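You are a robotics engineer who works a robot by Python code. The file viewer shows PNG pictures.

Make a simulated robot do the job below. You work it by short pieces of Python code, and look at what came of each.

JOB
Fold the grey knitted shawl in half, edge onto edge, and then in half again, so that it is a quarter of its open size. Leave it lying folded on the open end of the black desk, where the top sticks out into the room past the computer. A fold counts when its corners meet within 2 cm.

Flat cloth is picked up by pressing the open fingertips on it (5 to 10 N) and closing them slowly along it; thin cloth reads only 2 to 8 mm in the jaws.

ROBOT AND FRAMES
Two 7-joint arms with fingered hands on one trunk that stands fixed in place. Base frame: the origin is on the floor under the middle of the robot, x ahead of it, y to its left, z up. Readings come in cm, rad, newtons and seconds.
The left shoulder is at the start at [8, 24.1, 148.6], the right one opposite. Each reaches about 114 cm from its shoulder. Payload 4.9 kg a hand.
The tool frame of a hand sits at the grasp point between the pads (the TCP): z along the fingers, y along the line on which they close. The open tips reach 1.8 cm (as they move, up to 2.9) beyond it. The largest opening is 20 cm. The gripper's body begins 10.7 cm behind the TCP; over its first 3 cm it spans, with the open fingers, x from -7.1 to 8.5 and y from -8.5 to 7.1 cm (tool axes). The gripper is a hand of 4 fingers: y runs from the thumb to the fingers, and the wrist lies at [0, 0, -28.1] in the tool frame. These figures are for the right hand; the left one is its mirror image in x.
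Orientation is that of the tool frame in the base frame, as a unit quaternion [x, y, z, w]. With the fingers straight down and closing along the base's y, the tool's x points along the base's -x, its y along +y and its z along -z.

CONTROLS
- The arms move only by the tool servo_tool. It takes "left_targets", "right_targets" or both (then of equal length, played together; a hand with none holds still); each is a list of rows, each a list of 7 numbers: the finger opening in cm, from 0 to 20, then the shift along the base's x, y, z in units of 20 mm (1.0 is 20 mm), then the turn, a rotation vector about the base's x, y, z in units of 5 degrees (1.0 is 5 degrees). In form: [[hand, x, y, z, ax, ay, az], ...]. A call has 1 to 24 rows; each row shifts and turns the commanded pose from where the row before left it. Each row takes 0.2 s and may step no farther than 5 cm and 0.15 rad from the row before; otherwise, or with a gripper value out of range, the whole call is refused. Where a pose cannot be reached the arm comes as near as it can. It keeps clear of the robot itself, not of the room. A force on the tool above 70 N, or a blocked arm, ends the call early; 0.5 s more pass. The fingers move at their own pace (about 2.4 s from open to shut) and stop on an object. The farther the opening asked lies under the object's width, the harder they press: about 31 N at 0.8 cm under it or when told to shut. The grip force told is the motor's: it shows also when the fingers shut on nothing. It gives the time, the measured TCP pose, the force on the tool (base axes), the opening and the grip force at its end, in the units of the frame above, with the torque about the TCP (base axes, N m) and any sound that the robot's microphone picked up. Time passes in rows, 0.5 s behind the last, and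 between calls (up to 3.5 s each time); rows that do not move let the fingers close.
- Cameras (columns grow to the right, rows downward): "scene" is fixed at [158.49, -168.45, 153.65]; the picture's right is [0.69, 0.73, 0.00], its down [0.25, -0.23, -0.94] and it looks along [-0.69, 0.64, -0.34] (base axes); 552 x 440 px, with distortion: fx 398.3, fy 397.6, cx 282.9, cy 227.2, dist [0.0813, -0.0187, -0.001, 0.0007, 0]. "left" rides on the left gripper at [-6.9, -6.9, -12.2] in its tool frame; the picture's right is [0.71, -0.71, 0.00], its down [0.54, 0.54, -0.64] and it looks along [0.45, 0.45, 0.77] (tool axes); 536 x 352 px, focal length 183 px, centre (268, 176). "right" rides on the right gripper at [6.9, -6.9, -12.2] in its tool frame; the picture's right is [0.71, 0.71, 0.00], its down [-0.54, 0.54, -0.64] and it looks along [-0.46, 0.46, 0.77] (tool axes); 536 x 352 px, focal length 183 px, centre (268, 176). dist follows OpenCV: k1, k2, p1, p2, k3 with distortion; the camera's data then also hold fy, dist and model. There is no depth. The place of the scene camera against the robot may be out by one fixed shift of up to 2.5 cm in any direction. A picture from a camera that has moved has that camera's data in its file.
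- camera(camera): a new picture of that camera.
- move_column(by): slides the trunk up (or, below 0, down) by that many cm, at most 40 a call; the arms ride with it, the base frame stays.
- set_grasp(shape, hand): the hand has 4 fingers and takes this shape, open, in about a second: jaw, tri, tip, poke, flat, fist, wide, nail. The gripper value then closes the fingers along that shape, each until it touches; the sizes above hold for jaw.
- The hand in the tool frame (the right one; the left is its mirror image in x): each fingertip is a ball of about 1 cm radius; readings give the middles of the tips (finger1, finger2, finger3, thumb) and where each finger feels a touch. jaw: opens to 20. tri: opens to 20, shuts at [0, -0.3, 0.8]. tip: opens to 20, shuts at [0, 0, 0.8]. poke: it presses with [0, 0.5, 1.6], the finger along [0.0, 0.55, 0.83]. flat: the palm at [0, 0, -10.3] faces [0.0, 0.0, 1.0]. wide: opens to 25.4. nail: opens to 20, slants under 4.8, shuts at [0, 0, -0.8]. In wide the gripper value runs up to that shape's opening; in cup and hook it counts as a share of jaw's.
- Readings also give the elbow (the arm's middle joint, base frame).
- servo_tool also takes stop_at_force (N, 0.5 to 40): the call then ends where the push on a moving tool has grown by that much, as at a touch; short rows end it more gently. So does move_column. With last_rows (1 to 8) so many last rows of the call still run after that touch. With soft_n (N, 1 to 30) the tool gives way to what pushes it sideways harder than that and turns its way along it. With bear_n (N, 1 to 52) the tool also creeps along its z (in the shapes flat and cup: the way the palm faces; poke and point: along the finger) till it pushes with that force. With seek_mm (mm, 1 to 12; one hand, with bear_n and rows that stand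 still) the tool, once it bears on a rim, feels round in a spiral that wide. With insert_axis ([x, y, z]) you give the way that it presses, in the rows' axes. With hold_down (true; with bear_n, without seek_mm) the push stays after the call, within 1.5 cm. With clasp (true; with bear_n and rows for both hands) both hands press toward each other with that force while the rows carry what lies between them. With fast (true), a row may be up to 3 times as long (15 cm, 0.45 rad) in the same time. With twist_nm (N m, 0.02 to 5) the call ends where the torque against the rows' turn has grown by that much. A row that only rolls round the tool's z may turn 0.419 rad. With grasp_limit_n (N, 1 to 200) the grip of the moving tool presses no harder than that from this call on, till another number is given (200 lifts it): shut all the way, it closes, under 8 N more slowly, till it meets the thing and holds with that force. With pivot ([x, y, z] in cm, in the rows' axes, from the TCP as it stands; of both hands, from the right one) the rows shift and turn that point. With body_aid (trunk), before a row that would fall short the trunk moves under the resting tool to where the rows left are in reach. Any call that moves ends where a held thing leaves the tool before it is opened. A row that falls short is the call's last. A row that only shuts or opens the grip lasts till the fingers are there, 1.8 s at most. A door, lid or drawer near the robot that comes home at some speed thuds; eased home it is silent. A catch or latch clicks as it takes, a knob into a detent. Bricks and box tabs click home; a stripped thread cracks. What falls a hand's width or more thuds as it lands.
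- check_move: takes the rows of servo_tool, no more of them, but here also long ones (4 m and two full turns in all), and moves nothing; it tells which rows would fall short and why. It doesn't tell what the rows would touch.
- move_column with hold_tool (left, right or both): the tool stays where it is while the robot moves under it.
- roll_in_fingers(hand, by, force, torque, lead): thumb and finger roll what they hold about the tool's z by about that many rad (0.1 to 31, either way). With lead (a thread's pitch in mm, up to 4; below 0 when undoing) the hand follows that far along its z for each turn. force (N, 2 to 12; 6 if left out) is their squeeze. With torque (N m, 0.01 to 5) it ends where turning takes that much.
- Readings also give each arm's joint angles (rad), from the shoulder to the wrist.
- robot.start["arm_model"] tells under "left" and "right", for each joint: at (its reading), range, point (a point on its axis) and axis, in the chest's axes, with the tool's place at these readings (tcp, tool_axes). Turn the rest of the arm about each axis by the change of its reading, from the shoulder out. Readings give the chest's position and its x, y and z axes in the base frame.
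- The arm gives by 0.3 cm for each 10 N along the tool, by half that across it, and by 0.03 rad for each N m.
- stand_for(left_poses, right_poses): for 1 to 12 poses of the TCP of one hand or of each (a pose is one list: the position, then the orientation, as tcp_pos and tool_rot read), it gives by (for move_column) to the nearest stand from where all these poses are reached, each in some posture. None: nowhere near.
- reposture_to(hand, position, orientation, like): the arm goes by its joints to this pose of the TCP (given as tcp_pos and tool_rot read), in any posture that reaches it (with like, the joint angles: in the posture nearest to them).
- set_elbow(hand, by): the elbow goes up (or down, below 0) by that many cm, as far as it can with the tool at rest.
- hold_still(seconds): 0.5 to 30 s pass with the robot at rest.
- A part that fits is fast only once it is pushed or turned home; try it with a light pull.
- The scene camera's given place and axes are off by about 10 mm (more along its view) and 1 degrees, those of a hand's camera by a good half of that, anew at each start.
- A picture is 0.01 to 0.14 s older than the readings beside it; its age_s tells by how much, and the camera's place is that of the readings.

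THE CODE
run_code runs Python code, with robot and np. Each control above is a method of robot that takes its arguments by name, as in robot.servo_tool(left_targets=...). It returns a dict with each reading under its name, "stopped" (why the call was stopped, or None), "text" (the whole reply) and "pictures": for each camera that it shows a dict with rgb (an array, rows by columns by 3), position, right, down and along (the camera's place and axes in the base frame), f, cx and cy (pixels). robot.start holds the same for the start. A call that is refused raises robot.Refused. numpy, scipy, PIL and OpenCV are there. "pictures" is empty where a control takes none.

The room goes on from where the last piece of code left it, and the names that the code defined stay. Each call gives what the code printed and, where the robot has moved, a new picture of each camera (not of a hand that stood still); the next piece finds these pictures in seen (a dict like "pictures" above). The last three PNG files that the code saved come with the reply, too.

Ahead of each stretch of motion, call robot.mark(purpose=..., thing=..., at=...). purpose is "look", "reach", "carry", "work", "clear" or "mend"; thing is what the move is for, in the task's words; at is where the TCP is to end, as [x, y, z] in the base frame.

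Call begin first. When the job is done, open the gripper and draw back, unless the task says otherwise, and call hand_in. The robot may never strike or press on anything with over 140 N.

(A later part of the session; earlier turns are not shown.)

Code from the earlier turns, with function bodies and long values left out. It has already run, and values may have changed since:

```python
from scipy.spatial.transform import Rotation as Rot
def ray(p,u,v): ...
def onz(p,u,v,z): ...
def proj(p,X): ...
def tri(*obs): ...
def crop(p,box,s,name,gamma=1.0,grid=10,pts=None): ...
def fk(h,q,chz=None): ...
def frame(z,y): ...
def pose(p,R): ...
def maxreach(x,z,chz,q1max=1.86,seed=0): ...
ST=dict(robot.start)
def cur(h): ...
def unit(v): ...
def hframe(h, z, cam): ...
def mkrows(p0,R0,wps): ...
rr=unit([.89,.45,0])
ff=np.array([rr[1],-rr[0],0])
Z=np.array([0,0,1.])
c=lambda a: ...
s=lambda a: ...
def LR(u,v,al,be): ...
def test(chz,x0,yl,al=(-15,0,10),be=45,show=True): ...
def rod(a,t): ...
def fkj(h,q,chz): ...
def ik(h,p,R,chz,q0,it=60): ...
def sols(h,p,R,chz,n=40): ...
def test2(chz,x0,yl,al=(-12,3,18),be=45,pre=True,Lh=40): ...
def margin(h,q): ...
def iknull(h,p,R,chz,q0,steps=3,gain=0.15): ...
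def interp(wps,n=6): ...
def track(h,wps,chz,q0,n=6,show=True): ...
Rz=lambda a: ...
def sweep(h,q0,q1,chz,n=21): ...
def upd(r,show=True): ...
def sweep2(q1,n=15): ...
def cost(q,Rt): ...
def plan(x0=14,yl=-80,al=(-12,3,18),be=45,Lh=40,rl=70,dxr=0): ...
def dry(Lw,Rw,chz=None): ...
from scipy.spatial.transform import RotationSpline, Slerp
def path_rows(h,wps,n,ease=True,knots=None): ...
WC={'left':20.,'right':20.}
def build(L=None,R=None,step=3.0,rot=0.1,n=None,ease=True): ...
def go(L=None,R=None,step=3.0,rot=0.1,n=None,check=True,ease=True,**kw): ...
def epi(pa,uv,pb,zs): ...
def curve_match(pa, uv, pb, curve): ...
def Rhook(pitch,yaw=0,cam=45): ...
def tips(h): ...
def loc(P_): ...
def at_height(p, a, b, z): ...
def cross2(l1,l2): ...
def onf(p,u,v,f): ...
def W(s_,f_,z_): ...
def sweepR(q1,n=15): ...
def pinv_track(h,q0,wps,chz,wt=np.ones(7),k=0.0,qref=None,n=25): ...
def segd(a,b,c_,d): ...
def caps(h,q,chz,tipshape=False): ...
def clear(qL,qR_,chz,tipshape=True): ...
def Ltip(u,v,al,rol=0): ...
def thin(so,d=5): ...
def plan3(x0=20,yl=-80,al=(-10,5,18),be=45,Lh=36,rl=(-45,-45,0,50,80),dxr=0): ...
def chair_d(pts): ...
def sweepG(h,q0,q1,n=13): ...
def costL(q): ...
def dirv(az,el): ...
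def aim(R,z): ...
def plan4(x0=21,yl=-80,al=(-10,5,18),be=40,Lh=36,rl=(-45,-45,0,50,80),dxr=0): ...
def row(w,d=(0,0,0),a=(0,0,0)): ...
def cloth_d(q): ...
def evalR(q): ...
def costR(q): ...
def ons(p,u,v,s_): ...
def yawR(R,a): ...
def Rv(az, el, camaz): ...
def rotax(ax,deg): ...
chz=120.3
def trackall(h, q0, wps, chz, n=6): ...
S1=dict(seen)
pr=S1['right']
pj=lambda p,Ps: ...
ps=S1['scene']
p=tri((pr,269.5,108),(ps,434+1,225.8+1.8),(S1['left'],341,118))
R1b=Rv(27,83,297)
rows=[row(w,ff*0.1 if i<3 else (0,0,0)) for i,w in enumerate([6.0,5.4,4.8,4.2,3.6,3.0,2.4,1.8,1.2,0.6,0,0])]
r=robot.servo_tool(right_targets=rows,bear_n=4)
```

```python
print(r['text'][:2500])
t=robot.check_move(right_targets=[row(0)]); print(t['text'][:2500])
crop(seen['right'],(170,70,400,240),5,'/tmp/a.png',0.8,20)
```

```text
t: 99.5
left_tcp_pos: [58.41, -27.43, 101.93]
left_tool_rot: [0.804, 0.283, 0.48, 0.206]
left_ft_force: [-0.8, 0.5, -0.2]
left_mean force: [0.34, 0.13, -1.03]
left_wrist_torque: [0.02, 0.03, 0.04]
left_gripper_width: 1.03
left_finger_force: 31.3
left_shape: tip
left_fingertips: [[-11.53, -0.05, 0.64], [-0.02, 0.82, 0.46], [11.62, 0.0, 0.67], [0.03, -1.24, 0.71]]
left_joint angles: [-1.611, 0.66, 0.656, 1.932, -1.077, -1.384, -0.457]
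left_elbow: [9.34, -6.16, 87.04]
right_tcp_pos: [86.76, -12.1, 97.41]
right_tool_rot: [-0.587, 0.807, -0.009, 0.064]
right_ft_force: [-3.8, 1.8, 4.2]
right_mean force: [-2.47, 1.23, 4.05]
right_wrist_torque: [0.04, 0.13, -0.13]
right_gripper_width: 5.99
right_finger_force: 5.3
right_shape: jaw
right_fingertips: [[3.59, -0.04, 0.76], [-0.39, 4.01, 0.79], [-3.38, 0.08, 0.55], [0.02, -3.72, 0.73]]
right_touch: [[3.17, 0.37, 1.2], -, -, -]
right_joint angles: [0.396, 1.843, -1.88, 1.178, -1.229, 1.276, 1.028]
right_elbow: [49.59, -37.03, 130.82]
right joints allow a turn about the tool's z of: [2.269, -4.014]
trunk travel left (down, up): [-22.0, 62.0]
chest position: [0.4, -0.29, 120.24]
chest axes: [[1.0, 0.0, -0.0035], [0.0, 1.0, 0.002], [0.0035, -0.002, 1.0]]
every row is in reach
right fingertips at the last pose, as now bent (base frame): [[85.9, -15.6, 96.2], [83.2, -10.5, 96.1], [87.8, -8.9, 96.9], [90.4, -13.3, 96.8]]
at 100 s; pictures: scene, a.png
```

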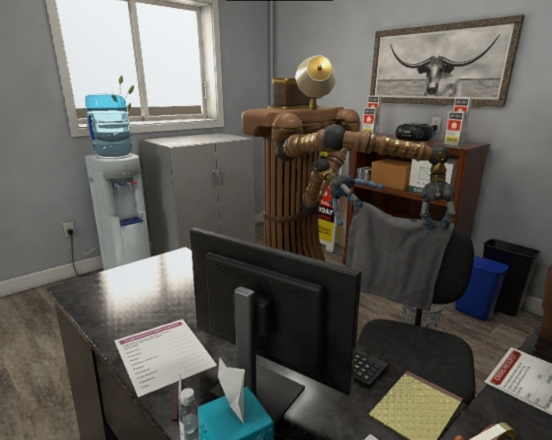

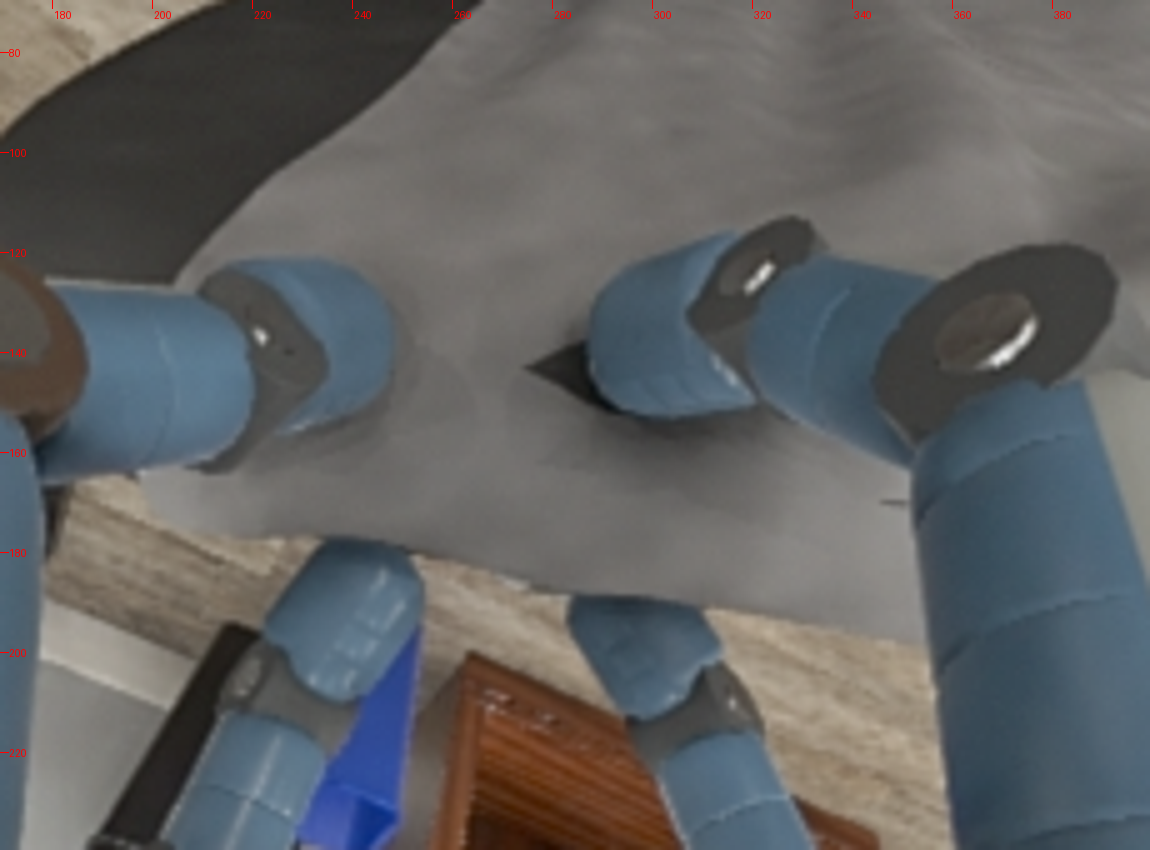

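```python
rows=[row(0,(0,0,0.2))]*7+[row(0)]*2
r=robot.servo_tool(right_targets=rows,grasp_limit_n=12); upd(r); print(loc(cur('right')[0])); print(ST['right_fingertips'])
```

```text
t 101.5 stopped stopped in row 8 (right hand): the held thing left the tool; the commanded pose is now the measured one chest [0.44, -0.29, 120.24]
  left [58.41, -27.43, 101.93] F [-0.1, 0.1, -1.1] w 1.03 g 31.3 q [-1.613, 0.66, 0.656, 1.932, -1.077, -1.384, -0.457] elb [9.34, -6.16, 87.04]
  right [86.91, -12.06, 98.71] F [-1.7, 0.9, 2.4] w 3.96 g 0.1 q [0.398, 1.855, -1.869, 1.175, -1.22, 1.292, 1.023] elb [49.38, -37.24, 131.54]
   right joints allow a turn about the tool's z of : [2.269, -4.014]
   stopped in row 8 (right hand) : the held thing left the tool; the commanded pose is now the measured one
[21.63 -0.2  98.71]
[[3.06, -0.11, 0.88], [-0.17, 3.0, 0.8], [-2.82, 0.04, 0.76], [0.06, -2.91, 0.83]]
at 102 s; pictures: scene, right
```

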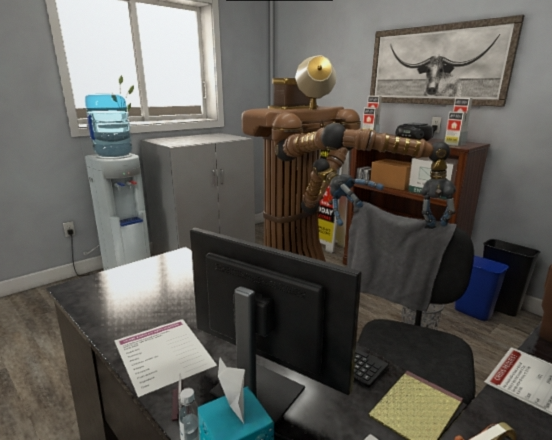

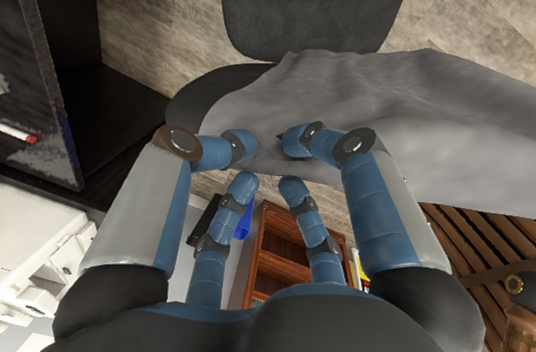

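```python
rows=[row(w) for w in [4.0,4.0,3.4,2.8,2.2,1.6,1.0,0.4,0,0,0]]
r=robot.servo_tool(right_targets=rows,bear_n=6,grasp_limit_n=30); WC['right']=0; upd(r); print(loc(cur('right')[0])); print(ST['right_fingertips'])
pr=robot.camera(camera='right')['pictures']['right']; crop(pr,(170,70,400,240),5,'/tmp/a.png',0.8,20)
```

```text
t 108.0 stopped None chest [0.41, -0.22, 120.2]
  left [58.4, -27.42, 101.94] F [0.3, 0.6, 0.5] w 1.03 g 30.9 q [-1.611, 0.66, 0.656, 1.932, -1.075, -1.384, -0.457] elb [9.34, -6.16, 87.04]
  right [86.7, -12.34, 98.91] F [-0.3, -1.8, 8.1] w 2.52 g 16.8 q [0.398, 1.859, -1.869, 1.175, -1.22, 1.295, 1.023] elb [49.45, -37.2, 131.87]
   left_mean force : [0.31, 0.21, -0.83]
   right_mean force : [-1.28, -0.1, 6.41]
   right joints allow a turn about the tool's z of : [2.269, -4.014]
[21.31 -0.05 98.91]
[[1.51, -0.31, 0.34], [-0.29, 1.69, 0.45], [-1.27, -0.08, 0.48], [-0.06, -1.54, 0.48]]
at 108 s; pictures: scene, right, a.png
```

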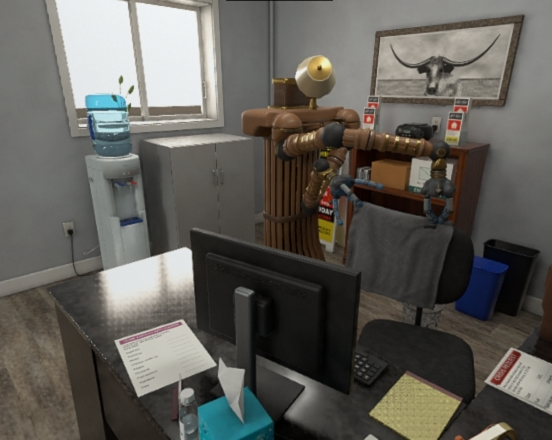

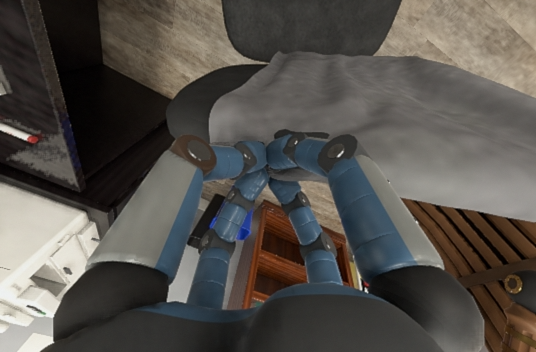

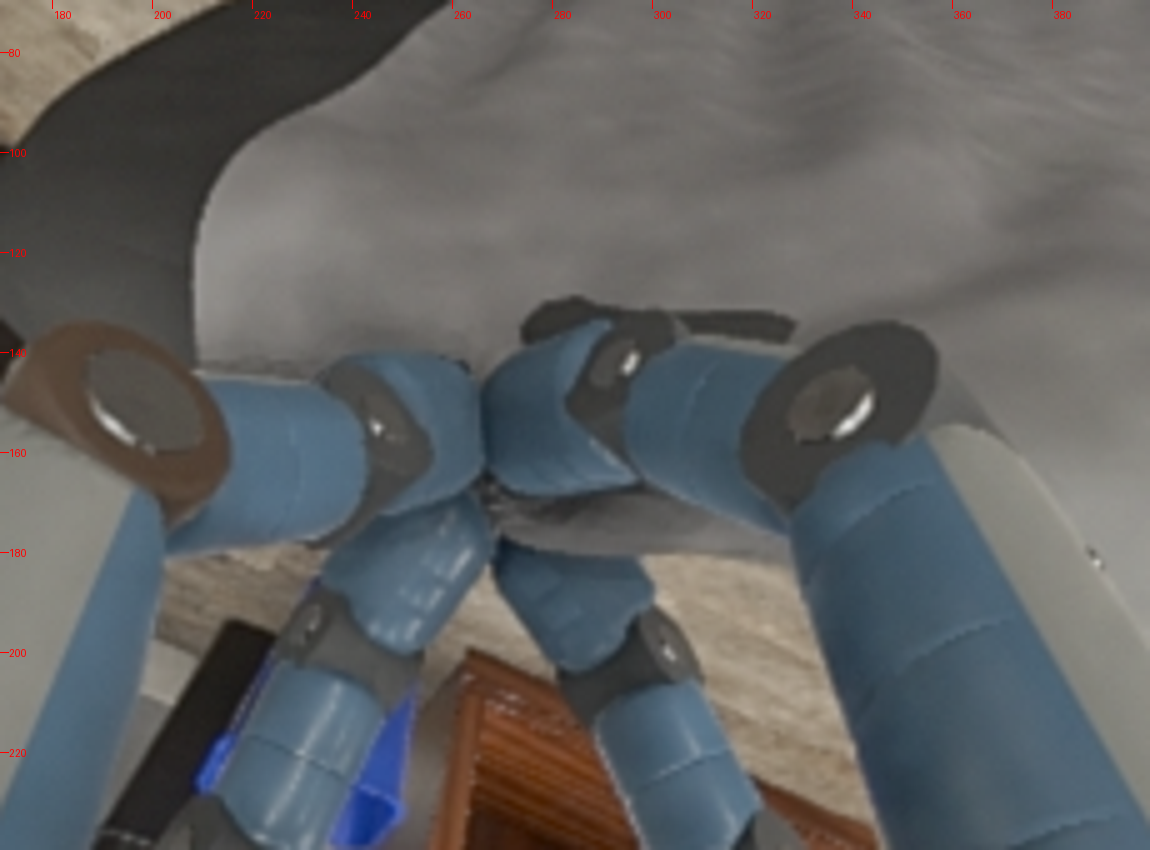

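```python
r=robot.servo_tool(right_targets=[row(0,(0,0,0.4)),row(0,(0,0,0.7)),row(0,(0,0,0.8)),row(0,(0,0,0.8)),row(0,(0,0,0.5))]); upd(r); print(loc(cur('right')[0])); print(ST['right_fingertips'])
pr=robot.camera(camera='right')['pictures']['right']; crop(pr,(170,70,400,240),5,'/tmp/a.png',0.8,20)
ps=robot.camera(camera='scene')['pictures']['scene']; crop(ps,(320,160,480,320),6,'/tmp/c.png',0.7,10)
```

```text
t 111.1 stopped None chest [0.49, -0.2, 120.15]
  left [58.43, -27.43, 101.93] F [0.4, 0.4, -0.5] w 1.03 g 31.1 q [-1.613, 0.66, 0.656, 1.934, -1.077, -1.384, -0.457] elb [9.34, -6.16, 87.04]
  right [86.84, -12.23, 101.9] F [0.3, -0.1, -1.0] w 2.29 g 30.1 q [0.398, 1.89, -1.848, 1.161, -1.199, 1.33, 1.011] elb [48.92, -37.07, 133.21]
   right joints allow a turn about the tool's z of : [2.269, -4.014]
[ 21.49  -0.08 101.9 ]
[[1.11, -0.29, 0.27], [-0.38, 1.64, 0.52], [-1.13, -0.1, 0.42], [0.0, -1.43, 0.36]]
at 112 s; pictures: scene, right, a.png, c.png
```

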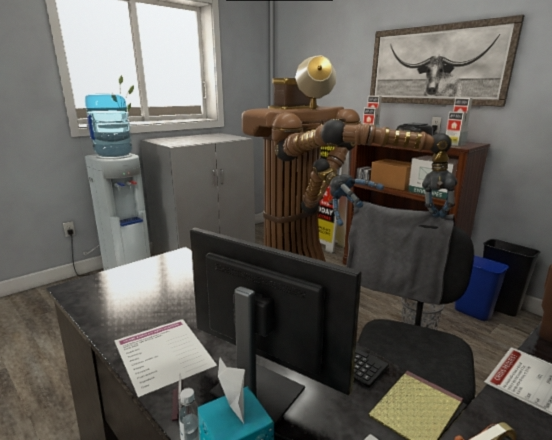

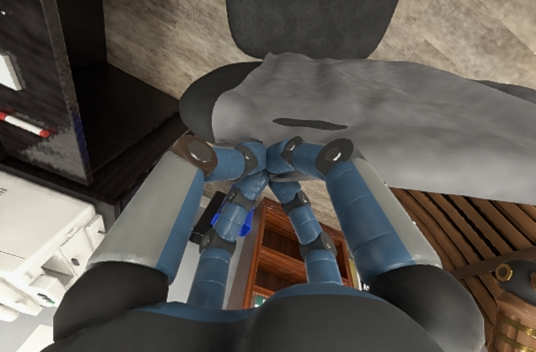

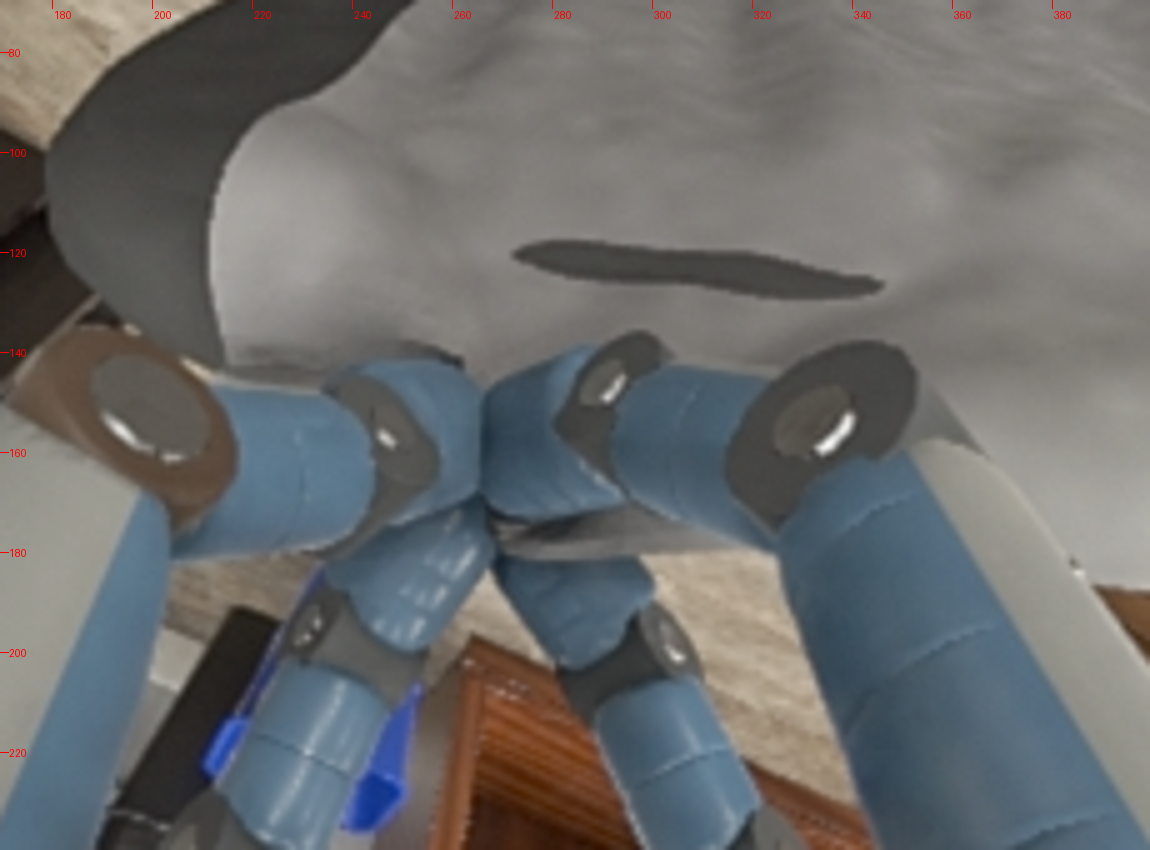

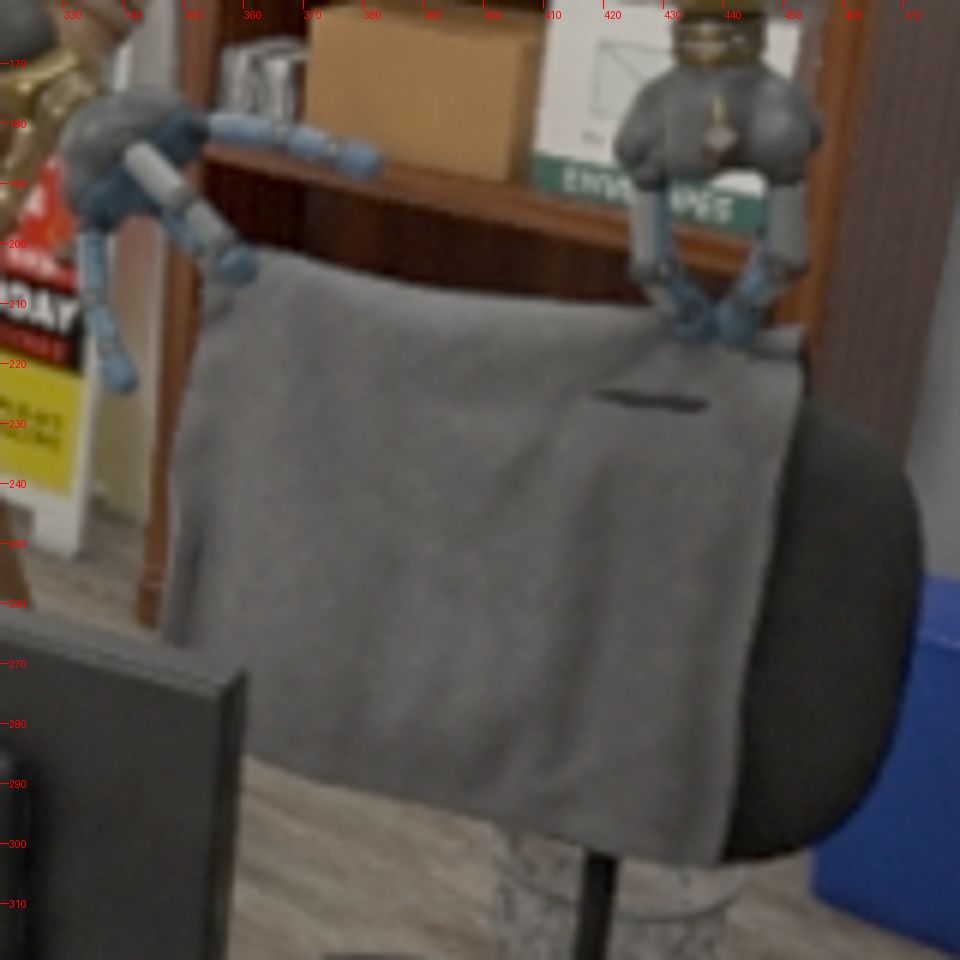

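```python
pL,RL=cur('left'); pR,RR=cur('right')
print([ (loc(t)-loc(pL)).round(1) for t in tips('left')], loc(pL), loc(pR))
qL0=np.array(ST['left_joint angles']); qR0=np.array(ST['right_joint angles'])
for el in (68,62,55):
    R2=Rv(27,el,297); sl2=Slerp([0,1],Rot.from_matrix([RR,R2]))
    wr=[(W(30.8,-0.6,103),sl2(.55).as_matrix(),0),(W(40.3,-0.8,101),R2,0)]
    wl=[(W(-1,-0.3,104),RL,0),(W(8.6,-1.0,104),RL,0)]
    a=trackall('left',qL0,wl,chz,2); b=trackall('right',qR0,wr,chz,2)
    print(el,[(clear(x[0],y[0],chz),round(y[2],2),round(y[0][3],2)) for x,y in zip(a,b)][1::2]); dry(wl,wr)
```

```text
[array([-6.8,  5. , -7.9]), array([0.2, 0.9, 0.2]), array([ 7.9, -4.5,  7.3]), array([ 0.7, -0.7, -1.1])] [-10.72   0.66 101.93] [ 21.49  -0.08 101.9 ]
68 [((np.float64(2.803906463915048), 'wr', 'up'), np.float64(0.0), np.float64(0.84)), ((np.float64(-3.3447445988106566), 'wr', 'up'), np.float64(0.81), np.float64(0.25))]
right hand would fall short: row 2 (row 2: the arm would meet the other arm; short by 3.2 cm and 0.035 rad; no clear posture reaches the last pose from here; it does with the tool turned by [-0.14, -0.489, -0.14] rad about the bas
62 [((np.float64(4.119570775292937), 'wr', 'up'), np.float64(0.0), np.float64(0.94)), ((np.float64(0.7475111878092058), 'wr', 'up'), np.float64(0.0), np.float64(0.54))]
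every row is in reach
55 [((np.float64(5.469485582609627), 'wr', 'up'), np.float64(0.0), np.float64(1.05)), ((np.float64(3.712901559670441), 'palm', 'fore'), np.float64(0.0), np.float64(0.82))]
every row is in reach
at 112 s; pictures: scene
```

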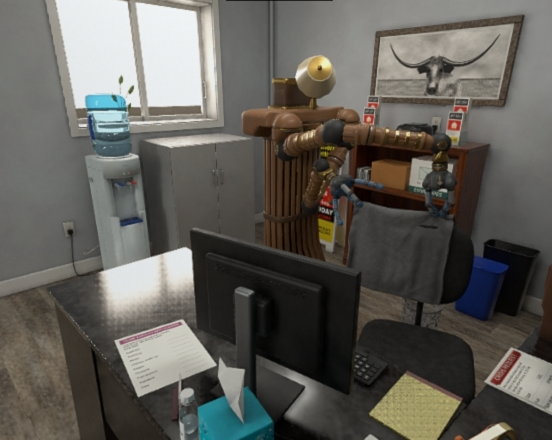

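```python
R2=Rv(36,54,297); sl2=Slerp([0,1],Rot.from_matrix([RR,R2]))
wr=[(W(30.8,-0.6,102.8),sl2(.6).as_matrix(),0),(W(40.2,-0.8,101),R2,0)]
wl=[(W(-1.1,-0.2,103.3),RL,0),(W(8.6,-1.0,102.8),RL,0)]
a=trackall('left',qL0,wl,chz,2); b=trackall('right',qR0,wr,chz,2)
print([(clear(x[0],y[0],chz),round(y[2],2),round(y[0][3],2)) for x,y in zip(a,b)][1::2])
robot.mark(purpose='mend',thing='grey knitted shawl',at=[float(x) for x in W(40.2,-0.8,101)])
r=go(L=wl,R=wr,n=18)
print(loc(cur('left')[0]),loc(cur('right')[0]))
ps=robot.camera(camera='scene')['pictures']['scene']; crop(ps,(350,160,540,350),5,'/tmp/c.png',0.7,10)
```

```text
[((np.float64(6.145415658311709), 'wr', 'up'), np.float64(0.0), np.float64(1.06)), ((np.float64(4.591033376403401), 'palm', 'fore'), np.float64(0.0), np.float64(0.78))]
t 117.2 stopped None chest [0.62, -0.11, 120.11]
  left [74.76, -17.2, 102.58] F [0.0, 0.1, -0.6] w 1.03 g 30.5 q [-1.312, 0.731, 0.731, 1.885, -0.812, -1.253, -0.721] elb [18.89, -6.28, 88.73]
  right [103.2, -3.12, 100.99] F [-0.1, 0.1, -0.7] w 2.23 g 29.9 q [0.246, 1.702, -1.761, 0.826, -1.306, 0.892, 0.859] elb [52.22, -31.03, 125.5]
   left joints allow a turn about the tool's z of : [2.618, -2.967]
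   right joints allow a turn about the tool's z of : [2.269, -3.84]
[  8.47  -1.1  102.58] [ 40.2   -0.83 100.99]
at 118 s; pictures: scene, right, left, c.png
```

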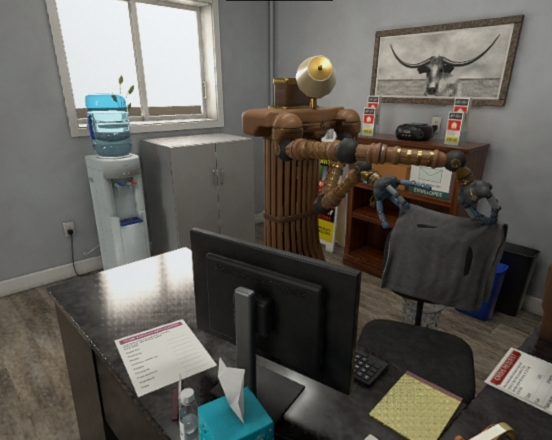

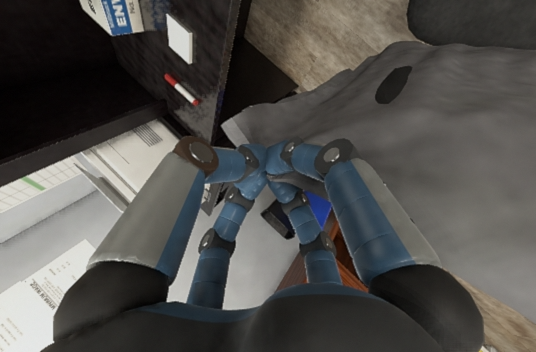

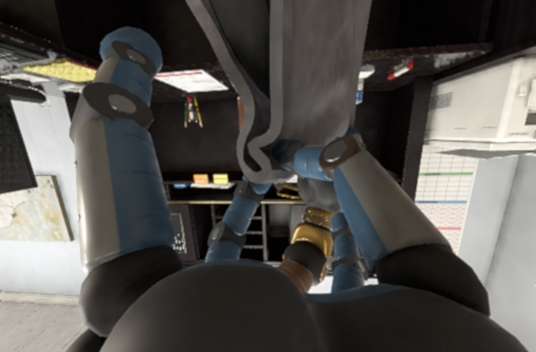

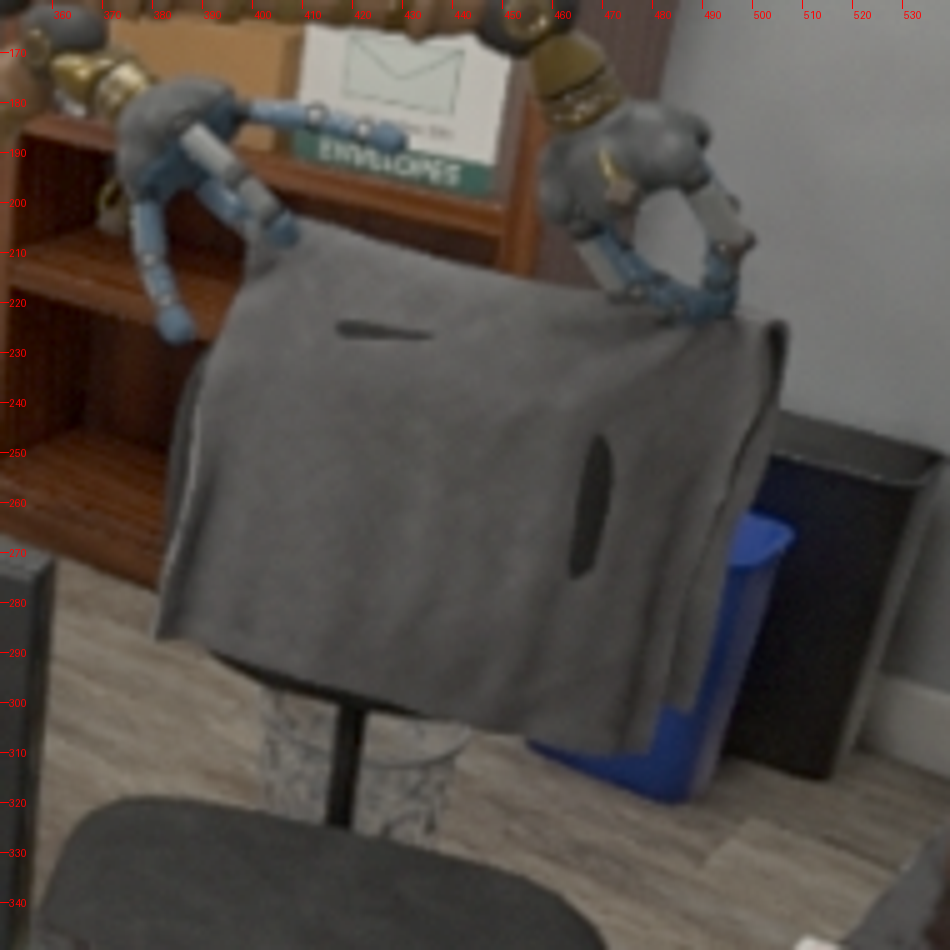

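```python
S2=dict(seen)
for nm,uv in (('B1',(479,309.8)),('B2',(488,301.3)),('A1',(381,286.8)),('Q',(506,223.5))):
    print(nm,[loc(onf(ps,uv[0]+1,uv[1]+1.8,f)).round(1) for f in (-4,-2,0,2,4,6,9)])
crop(ps,(450,210,530,320),9,'/tmp/c.png',0.7,10)
crop(S2['left'],(160,0,400,220),4,'/tmp/b.png',0.8,20)
```

```text
B1 [array([43.2, -4. , 58.2]), array([42.9, -2. , 59.3]), array([42.6,  0. , 60.3]), array([42.3,  2. , 61.4]), array([42. ,  4. , 62.5]), array([41.6,  6. , 63.6]), array([41.2,  9. , 65.2])]
B2 [array([46., -4., 63.]), array([45.6, -2. , 64. ]), array([45.3, -0. , 65.1]), array([44.9,  2. , 66.1]), array([44.6,  4. , 67.1]), array([44.2,  6. , 68.2]), array([43.7,  9. , 69.7])]
A1 [array([ 1.4, -4. , 61.4]), array([ 1.6, -2. , 62.4]), array([ 1.7, -0. , 63.5]), array([ 1.9,  2. , 64.5]), array([ 2. ,  4. , 65.6]), array([ 2.2,  6. , 66.6]), array([ 2.4,  9. , 68.2])]
Q [array([46.9, -4. , 98.9]), array([46.5, -2. , 99.5]), array([ 46.2,   0. , 100.1]), array([ 45.8,   2. , 100.8]), array([ 45.4,   4. , 101.4]), array([ 45.1,   6. , 102. ]), array([ 44.5,   9. , 102.9])]
at 118 s; pictures: c.png, b.png
```

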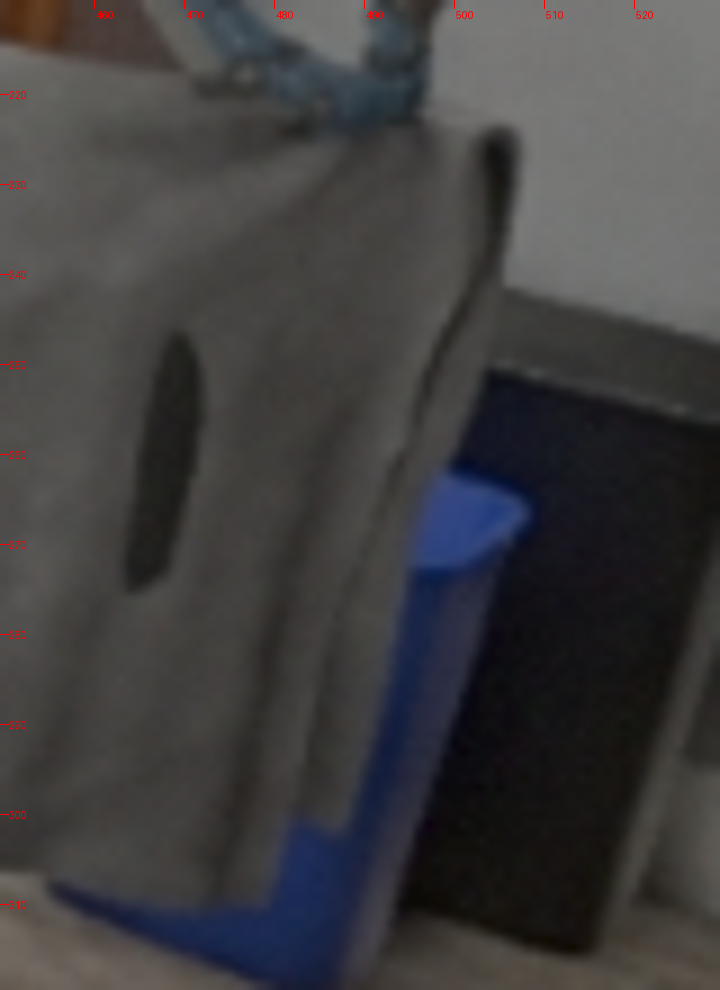

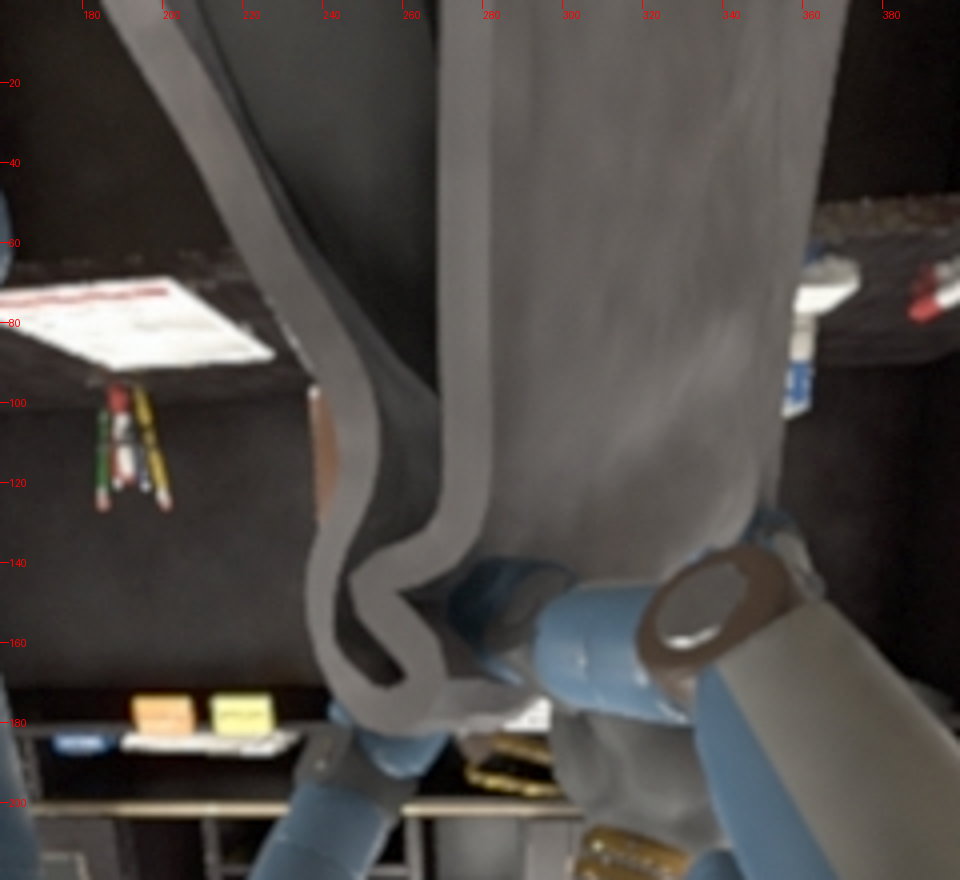

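```python
pL,RL=cur('left'); pR,RR=cur('right')
robot.mark(purpose='mend',thing='grey knitted shawl',at=[float(x) for x in W(39.4,-3.2,96.8)])
r=go(L=[(W(8.5,-2.2,101.8),RL,0),(W(8.5,-2.2,100.3),RL,0)],R=[(W(40,-3.2,99.8),RR,0),(W(39.4,-3.2,96.8),RR,0)],n=8)
ps=robot.camera(camera='scene')['pictures']['scene']; crop(ps,(350,160,540,350),5,'/tmp/c.png',0.7,10)
```

```text
t 120.0 stopped None chest [0.63, -0.11, 120.15]
  left [74.25, -16.28, 100.43] F [0.3, 0.2, -1.0] w 1.03 g 31.4 q [-1.333, 0.682, 0.761, 1.909, -0.789, -1.236, -0.709] elb [17.91, -4.69, 87.53]
  right [101.3, -1.29, 96.79] F [-1.1, 0.8, 0.1] w 2.23 g 30.2 q [0.269, 1.681, -1.81, 0.939, -1.363, 0.813, 0.965] elb [52.03, -32.13, 124.09]
   left joints allow a turn about the tool's z of : [2.618, -2.967]
   right joints allow a turn about the tool's z of : [2.094, -3.84]
at 120 s; pictures: scene, right, left, c.png
```

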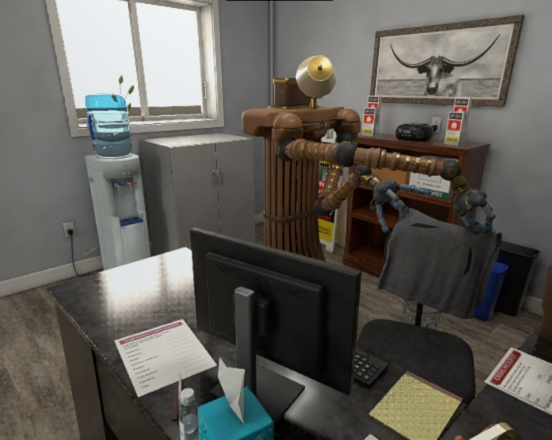

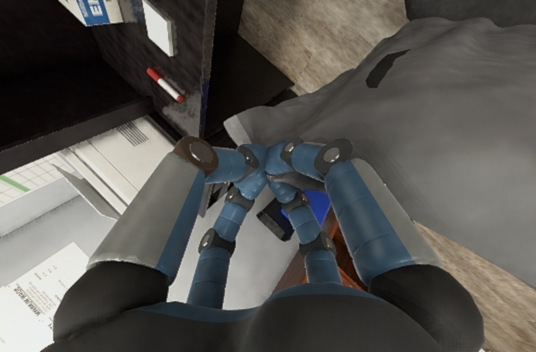

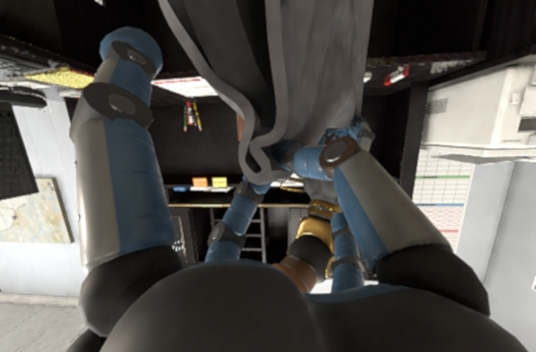

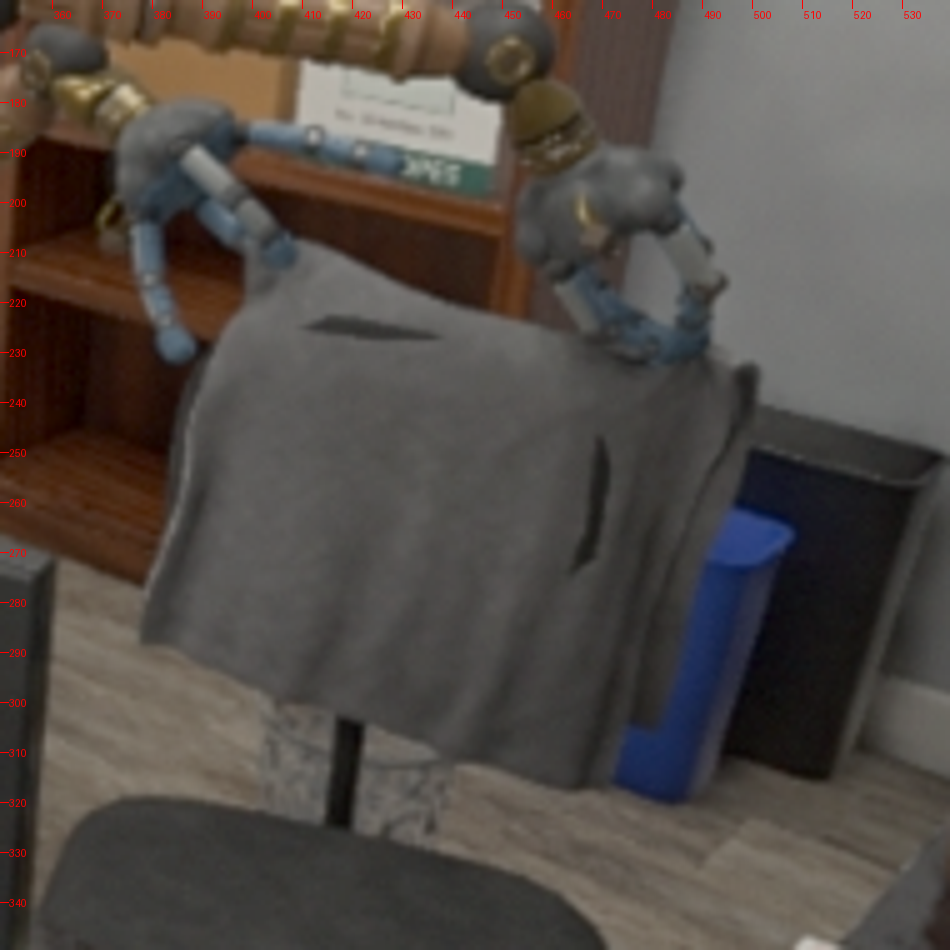

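```python
pL,RL=cur('left'); pR,RR=cur('right')
qL0=np.array(ST['left_joint angles']); qR0=np.array(ST['right_joint angles'])
RA=LR(-Z,rr,0,40)[1]@Rz(90)
print('cam side',(RA@[6.9,-6.9,0])@ff, 'rot',np.degrees(Rot.from_matrix(RA@RR.T).magnitude()))
RL42=Ltip(-Z,rr,42,0)
sl=Slerp([0,1],Rot.from_matrix([RR,RA])); sll=Slerp([0,1],Rot.from_matrix([RL,RL42]))
S=lambda t: sl(t).as_matrix(); SL=lambda t: sll(t).as_matrix()
wr=[(W(36.5,-1,103),RR,8),(W(22,14,106),S(.15),9),(W(2,24,98),S(.45),10),(W(-15,17,82),S(.8),11),(W(-21,2,72),RA,12)]
pl=W(8.2,-2.2,100.4)
wl=[(pL,RL,0),(pL,RL,0),(pl,SL(.2),0),(pl,SL(.7),0),(pl,RL42,0)]
a=trackall('left',qL0,wl,chz,2); b=trackall('right',qR0,wr,chz,2)
for x,y in zip(a,b): print(x[1].round(0),y[1].round(0),y[0].round(2),round(y[2],2),clear(x[0],y[0],chz))
dry(wl,wr)
```

```text
cam side -9.758073580374358 rot 178.04871556347166
[18. -5. 88.] [ 51. -34. 126.] [ 0.31  1.72 -1.79  0.98 -1.34  0.84  0.96] 0.0 (np.float64(6.054638167583745), 'sp1', 'palm')
[18. -5. 88.] [ 51. -35. 128.] [ 0.35  1.75 -1.77  1.01 -1.32  0.87  0.95] 0.0 (np.float64(5.983185512856547), 'sp1', 'palm')
[18. -5. 88.] [ 47. -45. 129.] [ 0.58  1.78 -1.73  1.2  -1.26  0.86  1.1 ] 0.0 (np.float64(8.570832444648499), 'sp1', 'palm')
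[18. -5. 88.] [ 42. -52. 129.] [ 0.78  1.78 -1.69  1.29 -1.17  0.87  1.19] 0.0 (np.float64(12.720120655342704), 'fing', 'palm')
[19. -6. 89.] [ 34. -60. 128.] [ 1.03  1.75 -1.72  1.5  -1.11  0.75  1.52] 0.0 (np.float64(13.035579555762542), 'palm', 'palm')
[19. -7. 90.] [ 26. -65. 125.] [ 1.26  1.7  -1.76  1.62 -1.02  0.67  1.78] 0.0 (np.float64(17.25033389968963), 'palm', 'palm')
[21. -9. 93.] [ 18. -68. 126.] [ 1.42  1.72 -1.97  1.87 -1.01  0.36  2.23] 0.0 (np.float64(15.224437919669409), 'sp2', 'fing')
[ 23. -10.  95.] [ 14. -68. 126.] [ 1.51  1.75 -2.22  2.05 -0.92  0.05  2.55] 0.0 (np.float64(18.13213224897608), 'sp2', 'fing')
[ 24. -11.  97.] [ 17. -68. 126.] [ 1.42  1.77 -2.46  2.21 -0.77 -0.29  2.66] 0.0 (np.float64(17.74231260592312), 'sp2', 'palm')
[ 25. -11.  99.] [ 15. -68. 119.] [ 1.47  1.61 -2.56  2.31 -0.55 -0.49  2.56] 0.0 (np.float64(18.52901292836927), 'up', 'up')
every row is in reach
at 121 s; pictures: scene
```

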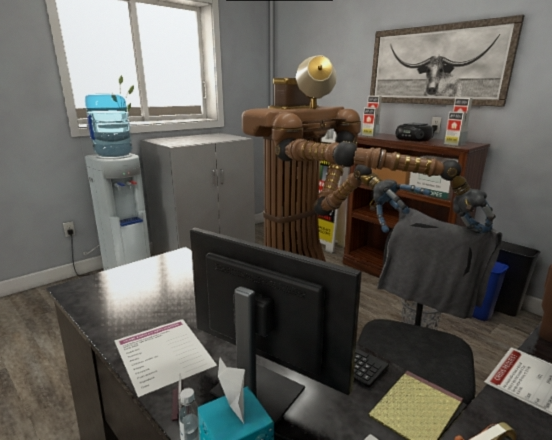

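```python
Lw,Rw=plan4(x0=20,yl=-80,be=45)
for l,r_ in zip(Lw,Rw): print(np.round(l[0],0),l[1][:,2].round(2),'|',np.round(r_[0],0),r_[1][:,2].round(2),(r_[1]@[6.9,-6.9,0]).round(0))
```

```text
[ 61. -25. 102.] [ 0.68  0.18 -0.71] | [ 61. -25.  66.] [ 0.63  0.32 -0.71] [-4.  9. -0.]
[ 62. -30. 118.] [ 0.71 -0.41 -0.57] | [ 51. -55.  95.] [ 0.24 -0.24 -0.94] [-7.  6. -3.]
[ 52. -45. 124.] [ 0.47 -0.81 -0.34] | [ 41. -79. 124.] [-0.21 -0.67 -0.71] [-9.  3.  0.]
[ 34. -62. 124.] [-0.1 -1.   0. ] | [ 30. -98. 124.] [-0.07 -0.7  -0.71] [-10.   1.   0.]
[ 20. -80. 120.] [ 0.   -0.98  0.17] | [  20. -116.  120.] [ 0.   -0.71 -0.71] [-10.  -0.   0.]
[ 30. -80. 110.] [ 0.   -1.    0.04] | [  30. -116.  110.] [ 0.   -0.71 -0.71] [-10.  -0.   0.]
[ 40. -80.  99.] [ 0.   -1.   -0.09] | [  40. -116.   99.] [ 0.   -0.71 -0.71] [-10.  -0.   0.]
[ 30. -80.  93.] [ 0.   -0.98 -0.2 ] | [  30. -116.   93.] [ 0.   -0.71 -0.71] [-10.  -0.   0.]
[ 20. -80.  80.] [ 0.   -0.95 -0.31] | [  20. -116.   80.] [ 0.   -0.71 -0.71] [-10.  -0.   0.]
at 121 s; pictures: none, as the robot has not moved
```

```python
qLa=a[-1][0]; qRa=b[-1][0]
A=pinv_track('left',qLa,[(w[0],w[1]) for w in Lw],chz); B=pinv_track('right',qRa,[(w[0],w[1]) for w in Rw],chz)
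for x,y in zip(A,B): print(x[0].round(2),x[1].round(0),round(x[2],1),'|',y[0].round(2),y[1].round(0),round(y[2],1),[round(v,1) if not isinstance(v,str) else v for v in clear(x[0],y[0],chz)])
dry(wl+Lw,wr+Rw)
```

```text
[-1.43  0.89  0.61  1.68 -1.19 -1.71 -0.9 ] [ 16. -12.  95.] 0.0 | [ 1.03  1.53 -2.49  2.09 -0.23 -0.62  2.57] [ 33. -61. 115.] 0.0 [np.float64(4.4), 'sp2', 'wr']
[-1.51  1.14  0.79  1.92 -0.8  -1.55 -0.42] [ 13. -17. 104.] 0.0 | [ 1.55  2.15 -1.92  2.27  1.43 -0.92  0.72] [ 13. -62. 144.] 0.0 [np.float64(4.5), 'sp2', 'wr']
[-1.81  1.45  1.16  1.89 -0.54 -1.32  0.52] [  1. -20. 117.] 0.0 | [ 1.74  2.16 -1.5   1.85  1.43 -1.79 -0.42] [  6. -61. 146.] 0.0 [np.float64(-5.9), 'fore', 'up']
[-1.87  1.44  1.35  1.63  0.09 -1.41  0.75] [ -1. -20. 115.] 0.0 | [ 1.87  1.57 -1.02  1.68  0.79 -1.9  -1.23] [ -2. -68. 122.] 0.0 [np.float64(-7.1), 'fore', 'up']
[-1.86  1.2   1.01  1.11  0.51 -0.61  1.02] [ -1. -18. 106.] 0.0 | [ 1.86  1.47 -0.89  1.2   0.67 -1.53 -1.74] [ -2. -68. 119.] 0.0 [np.float64(-0.1), 'fore', 'up']
[-1.69  1.16  1.03  0.97  0.51 -0.69  0.99] [  7. -18. 105.] 0.0 | [ 1.74  1.37 -0.98  1.19  0.56 -1.46 -1.6 ] [  4. -68. 114.] 0.0 [np.float64(4.8), 'fore', 'up']
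[-1.38  1.14  0.79  0.59  0.7  -0.61  0.14] [ 19. -16. 104.] 0.0 | [ 1.58  1.29 -1.05  1.04  0.45 -1.32 -1.48] [ 11. -68. 110.] 0.0 [np.float64(5.8), 'sp2', 'fore']
[-1.49  0.97  0.53  0.79  0.54 -0.55 -0.3 ] [ 13. -14.  98.] 0.0 | [ 1.78  1.17 -1.09  1.2   0.43 -1.28 -1.53] [  3. -66. 104.] 0.0 [np.float64(0.4), 'sp2', 'fore']
[-1.52  0.9   0.34  0.62  0.5  -0.34 -0.63] [ 11. -13.  96.] 0.0 | [ 1.86  0.89 -0.91  1.19  0.25 -1.12 -1.75] [  1. -60.  94.] 0.0 [np.float64(5.5), 'palm', 'fore']
left hand would fall short: row 13, 14 (row 13: the arm would meet the other arm; short by 4.7 cm and 0.367 rad; another posture of the arm reaches the last pose; with body_aid the robot looks for a place from which the rows are i
at 121 s; pictures: scene
```

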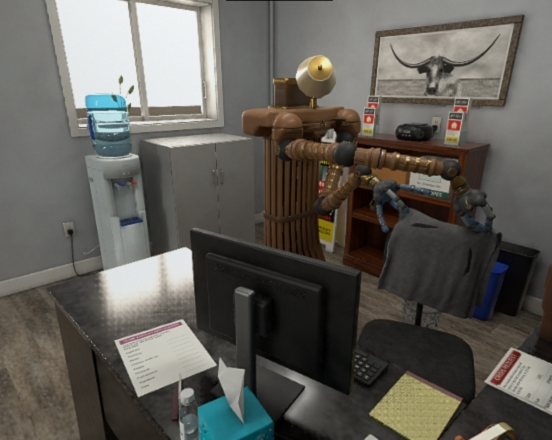

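```python
robot.mark(purpose='clear',thing='grey knitted shawl',at=[float(x) for x in wr[3][0]])
r=robot.servo_tool(right_targets=[row(5),row(7.5,(0,0,0.2)),row(7.5,(0,0,0.6))]); WC['right']=7.5; upd(r,show=False)
wl[3]=(pl,RL42,0); wl[2]=(pl,SL(.35),0)
r=go(L=wl[:4],R=wr[:4],step=4.0,rot=0.135)
ps=robot.camera(camera='scene')['pictures']['scene']; crop(ps,(350,160,540,350),5,'/tmp/c.png',0.7,10)
```

```text
t 130.2 stopped None chest [0.44, -0.54, 120.09]
  left [74.07, -16.13, 100.37] F [1.4, 0.8, -0.5] w 1.05 g 31.0 q [-1.189, 0.99, 0.653, 1.496, -1.185, -1.655, -0.988] elb [24.95, -11.01, 98.64]
  right [62.01, -44.01, 81.99] F [0.3, -0.4, 0.2] w 10.97 g 0.1 q [1.511, 1.768, -2.231, 2.066, -0.799, 0.026, 2.438] elb [13.89, -68.14, 126.2]
   left joints allow a turn about the tool's z of : [2.094, -4.014]
   right joints allow a turn about the tool's z of : [2.793, -5.934]
at 130 s; pictures: scene, right, left, c.png
```

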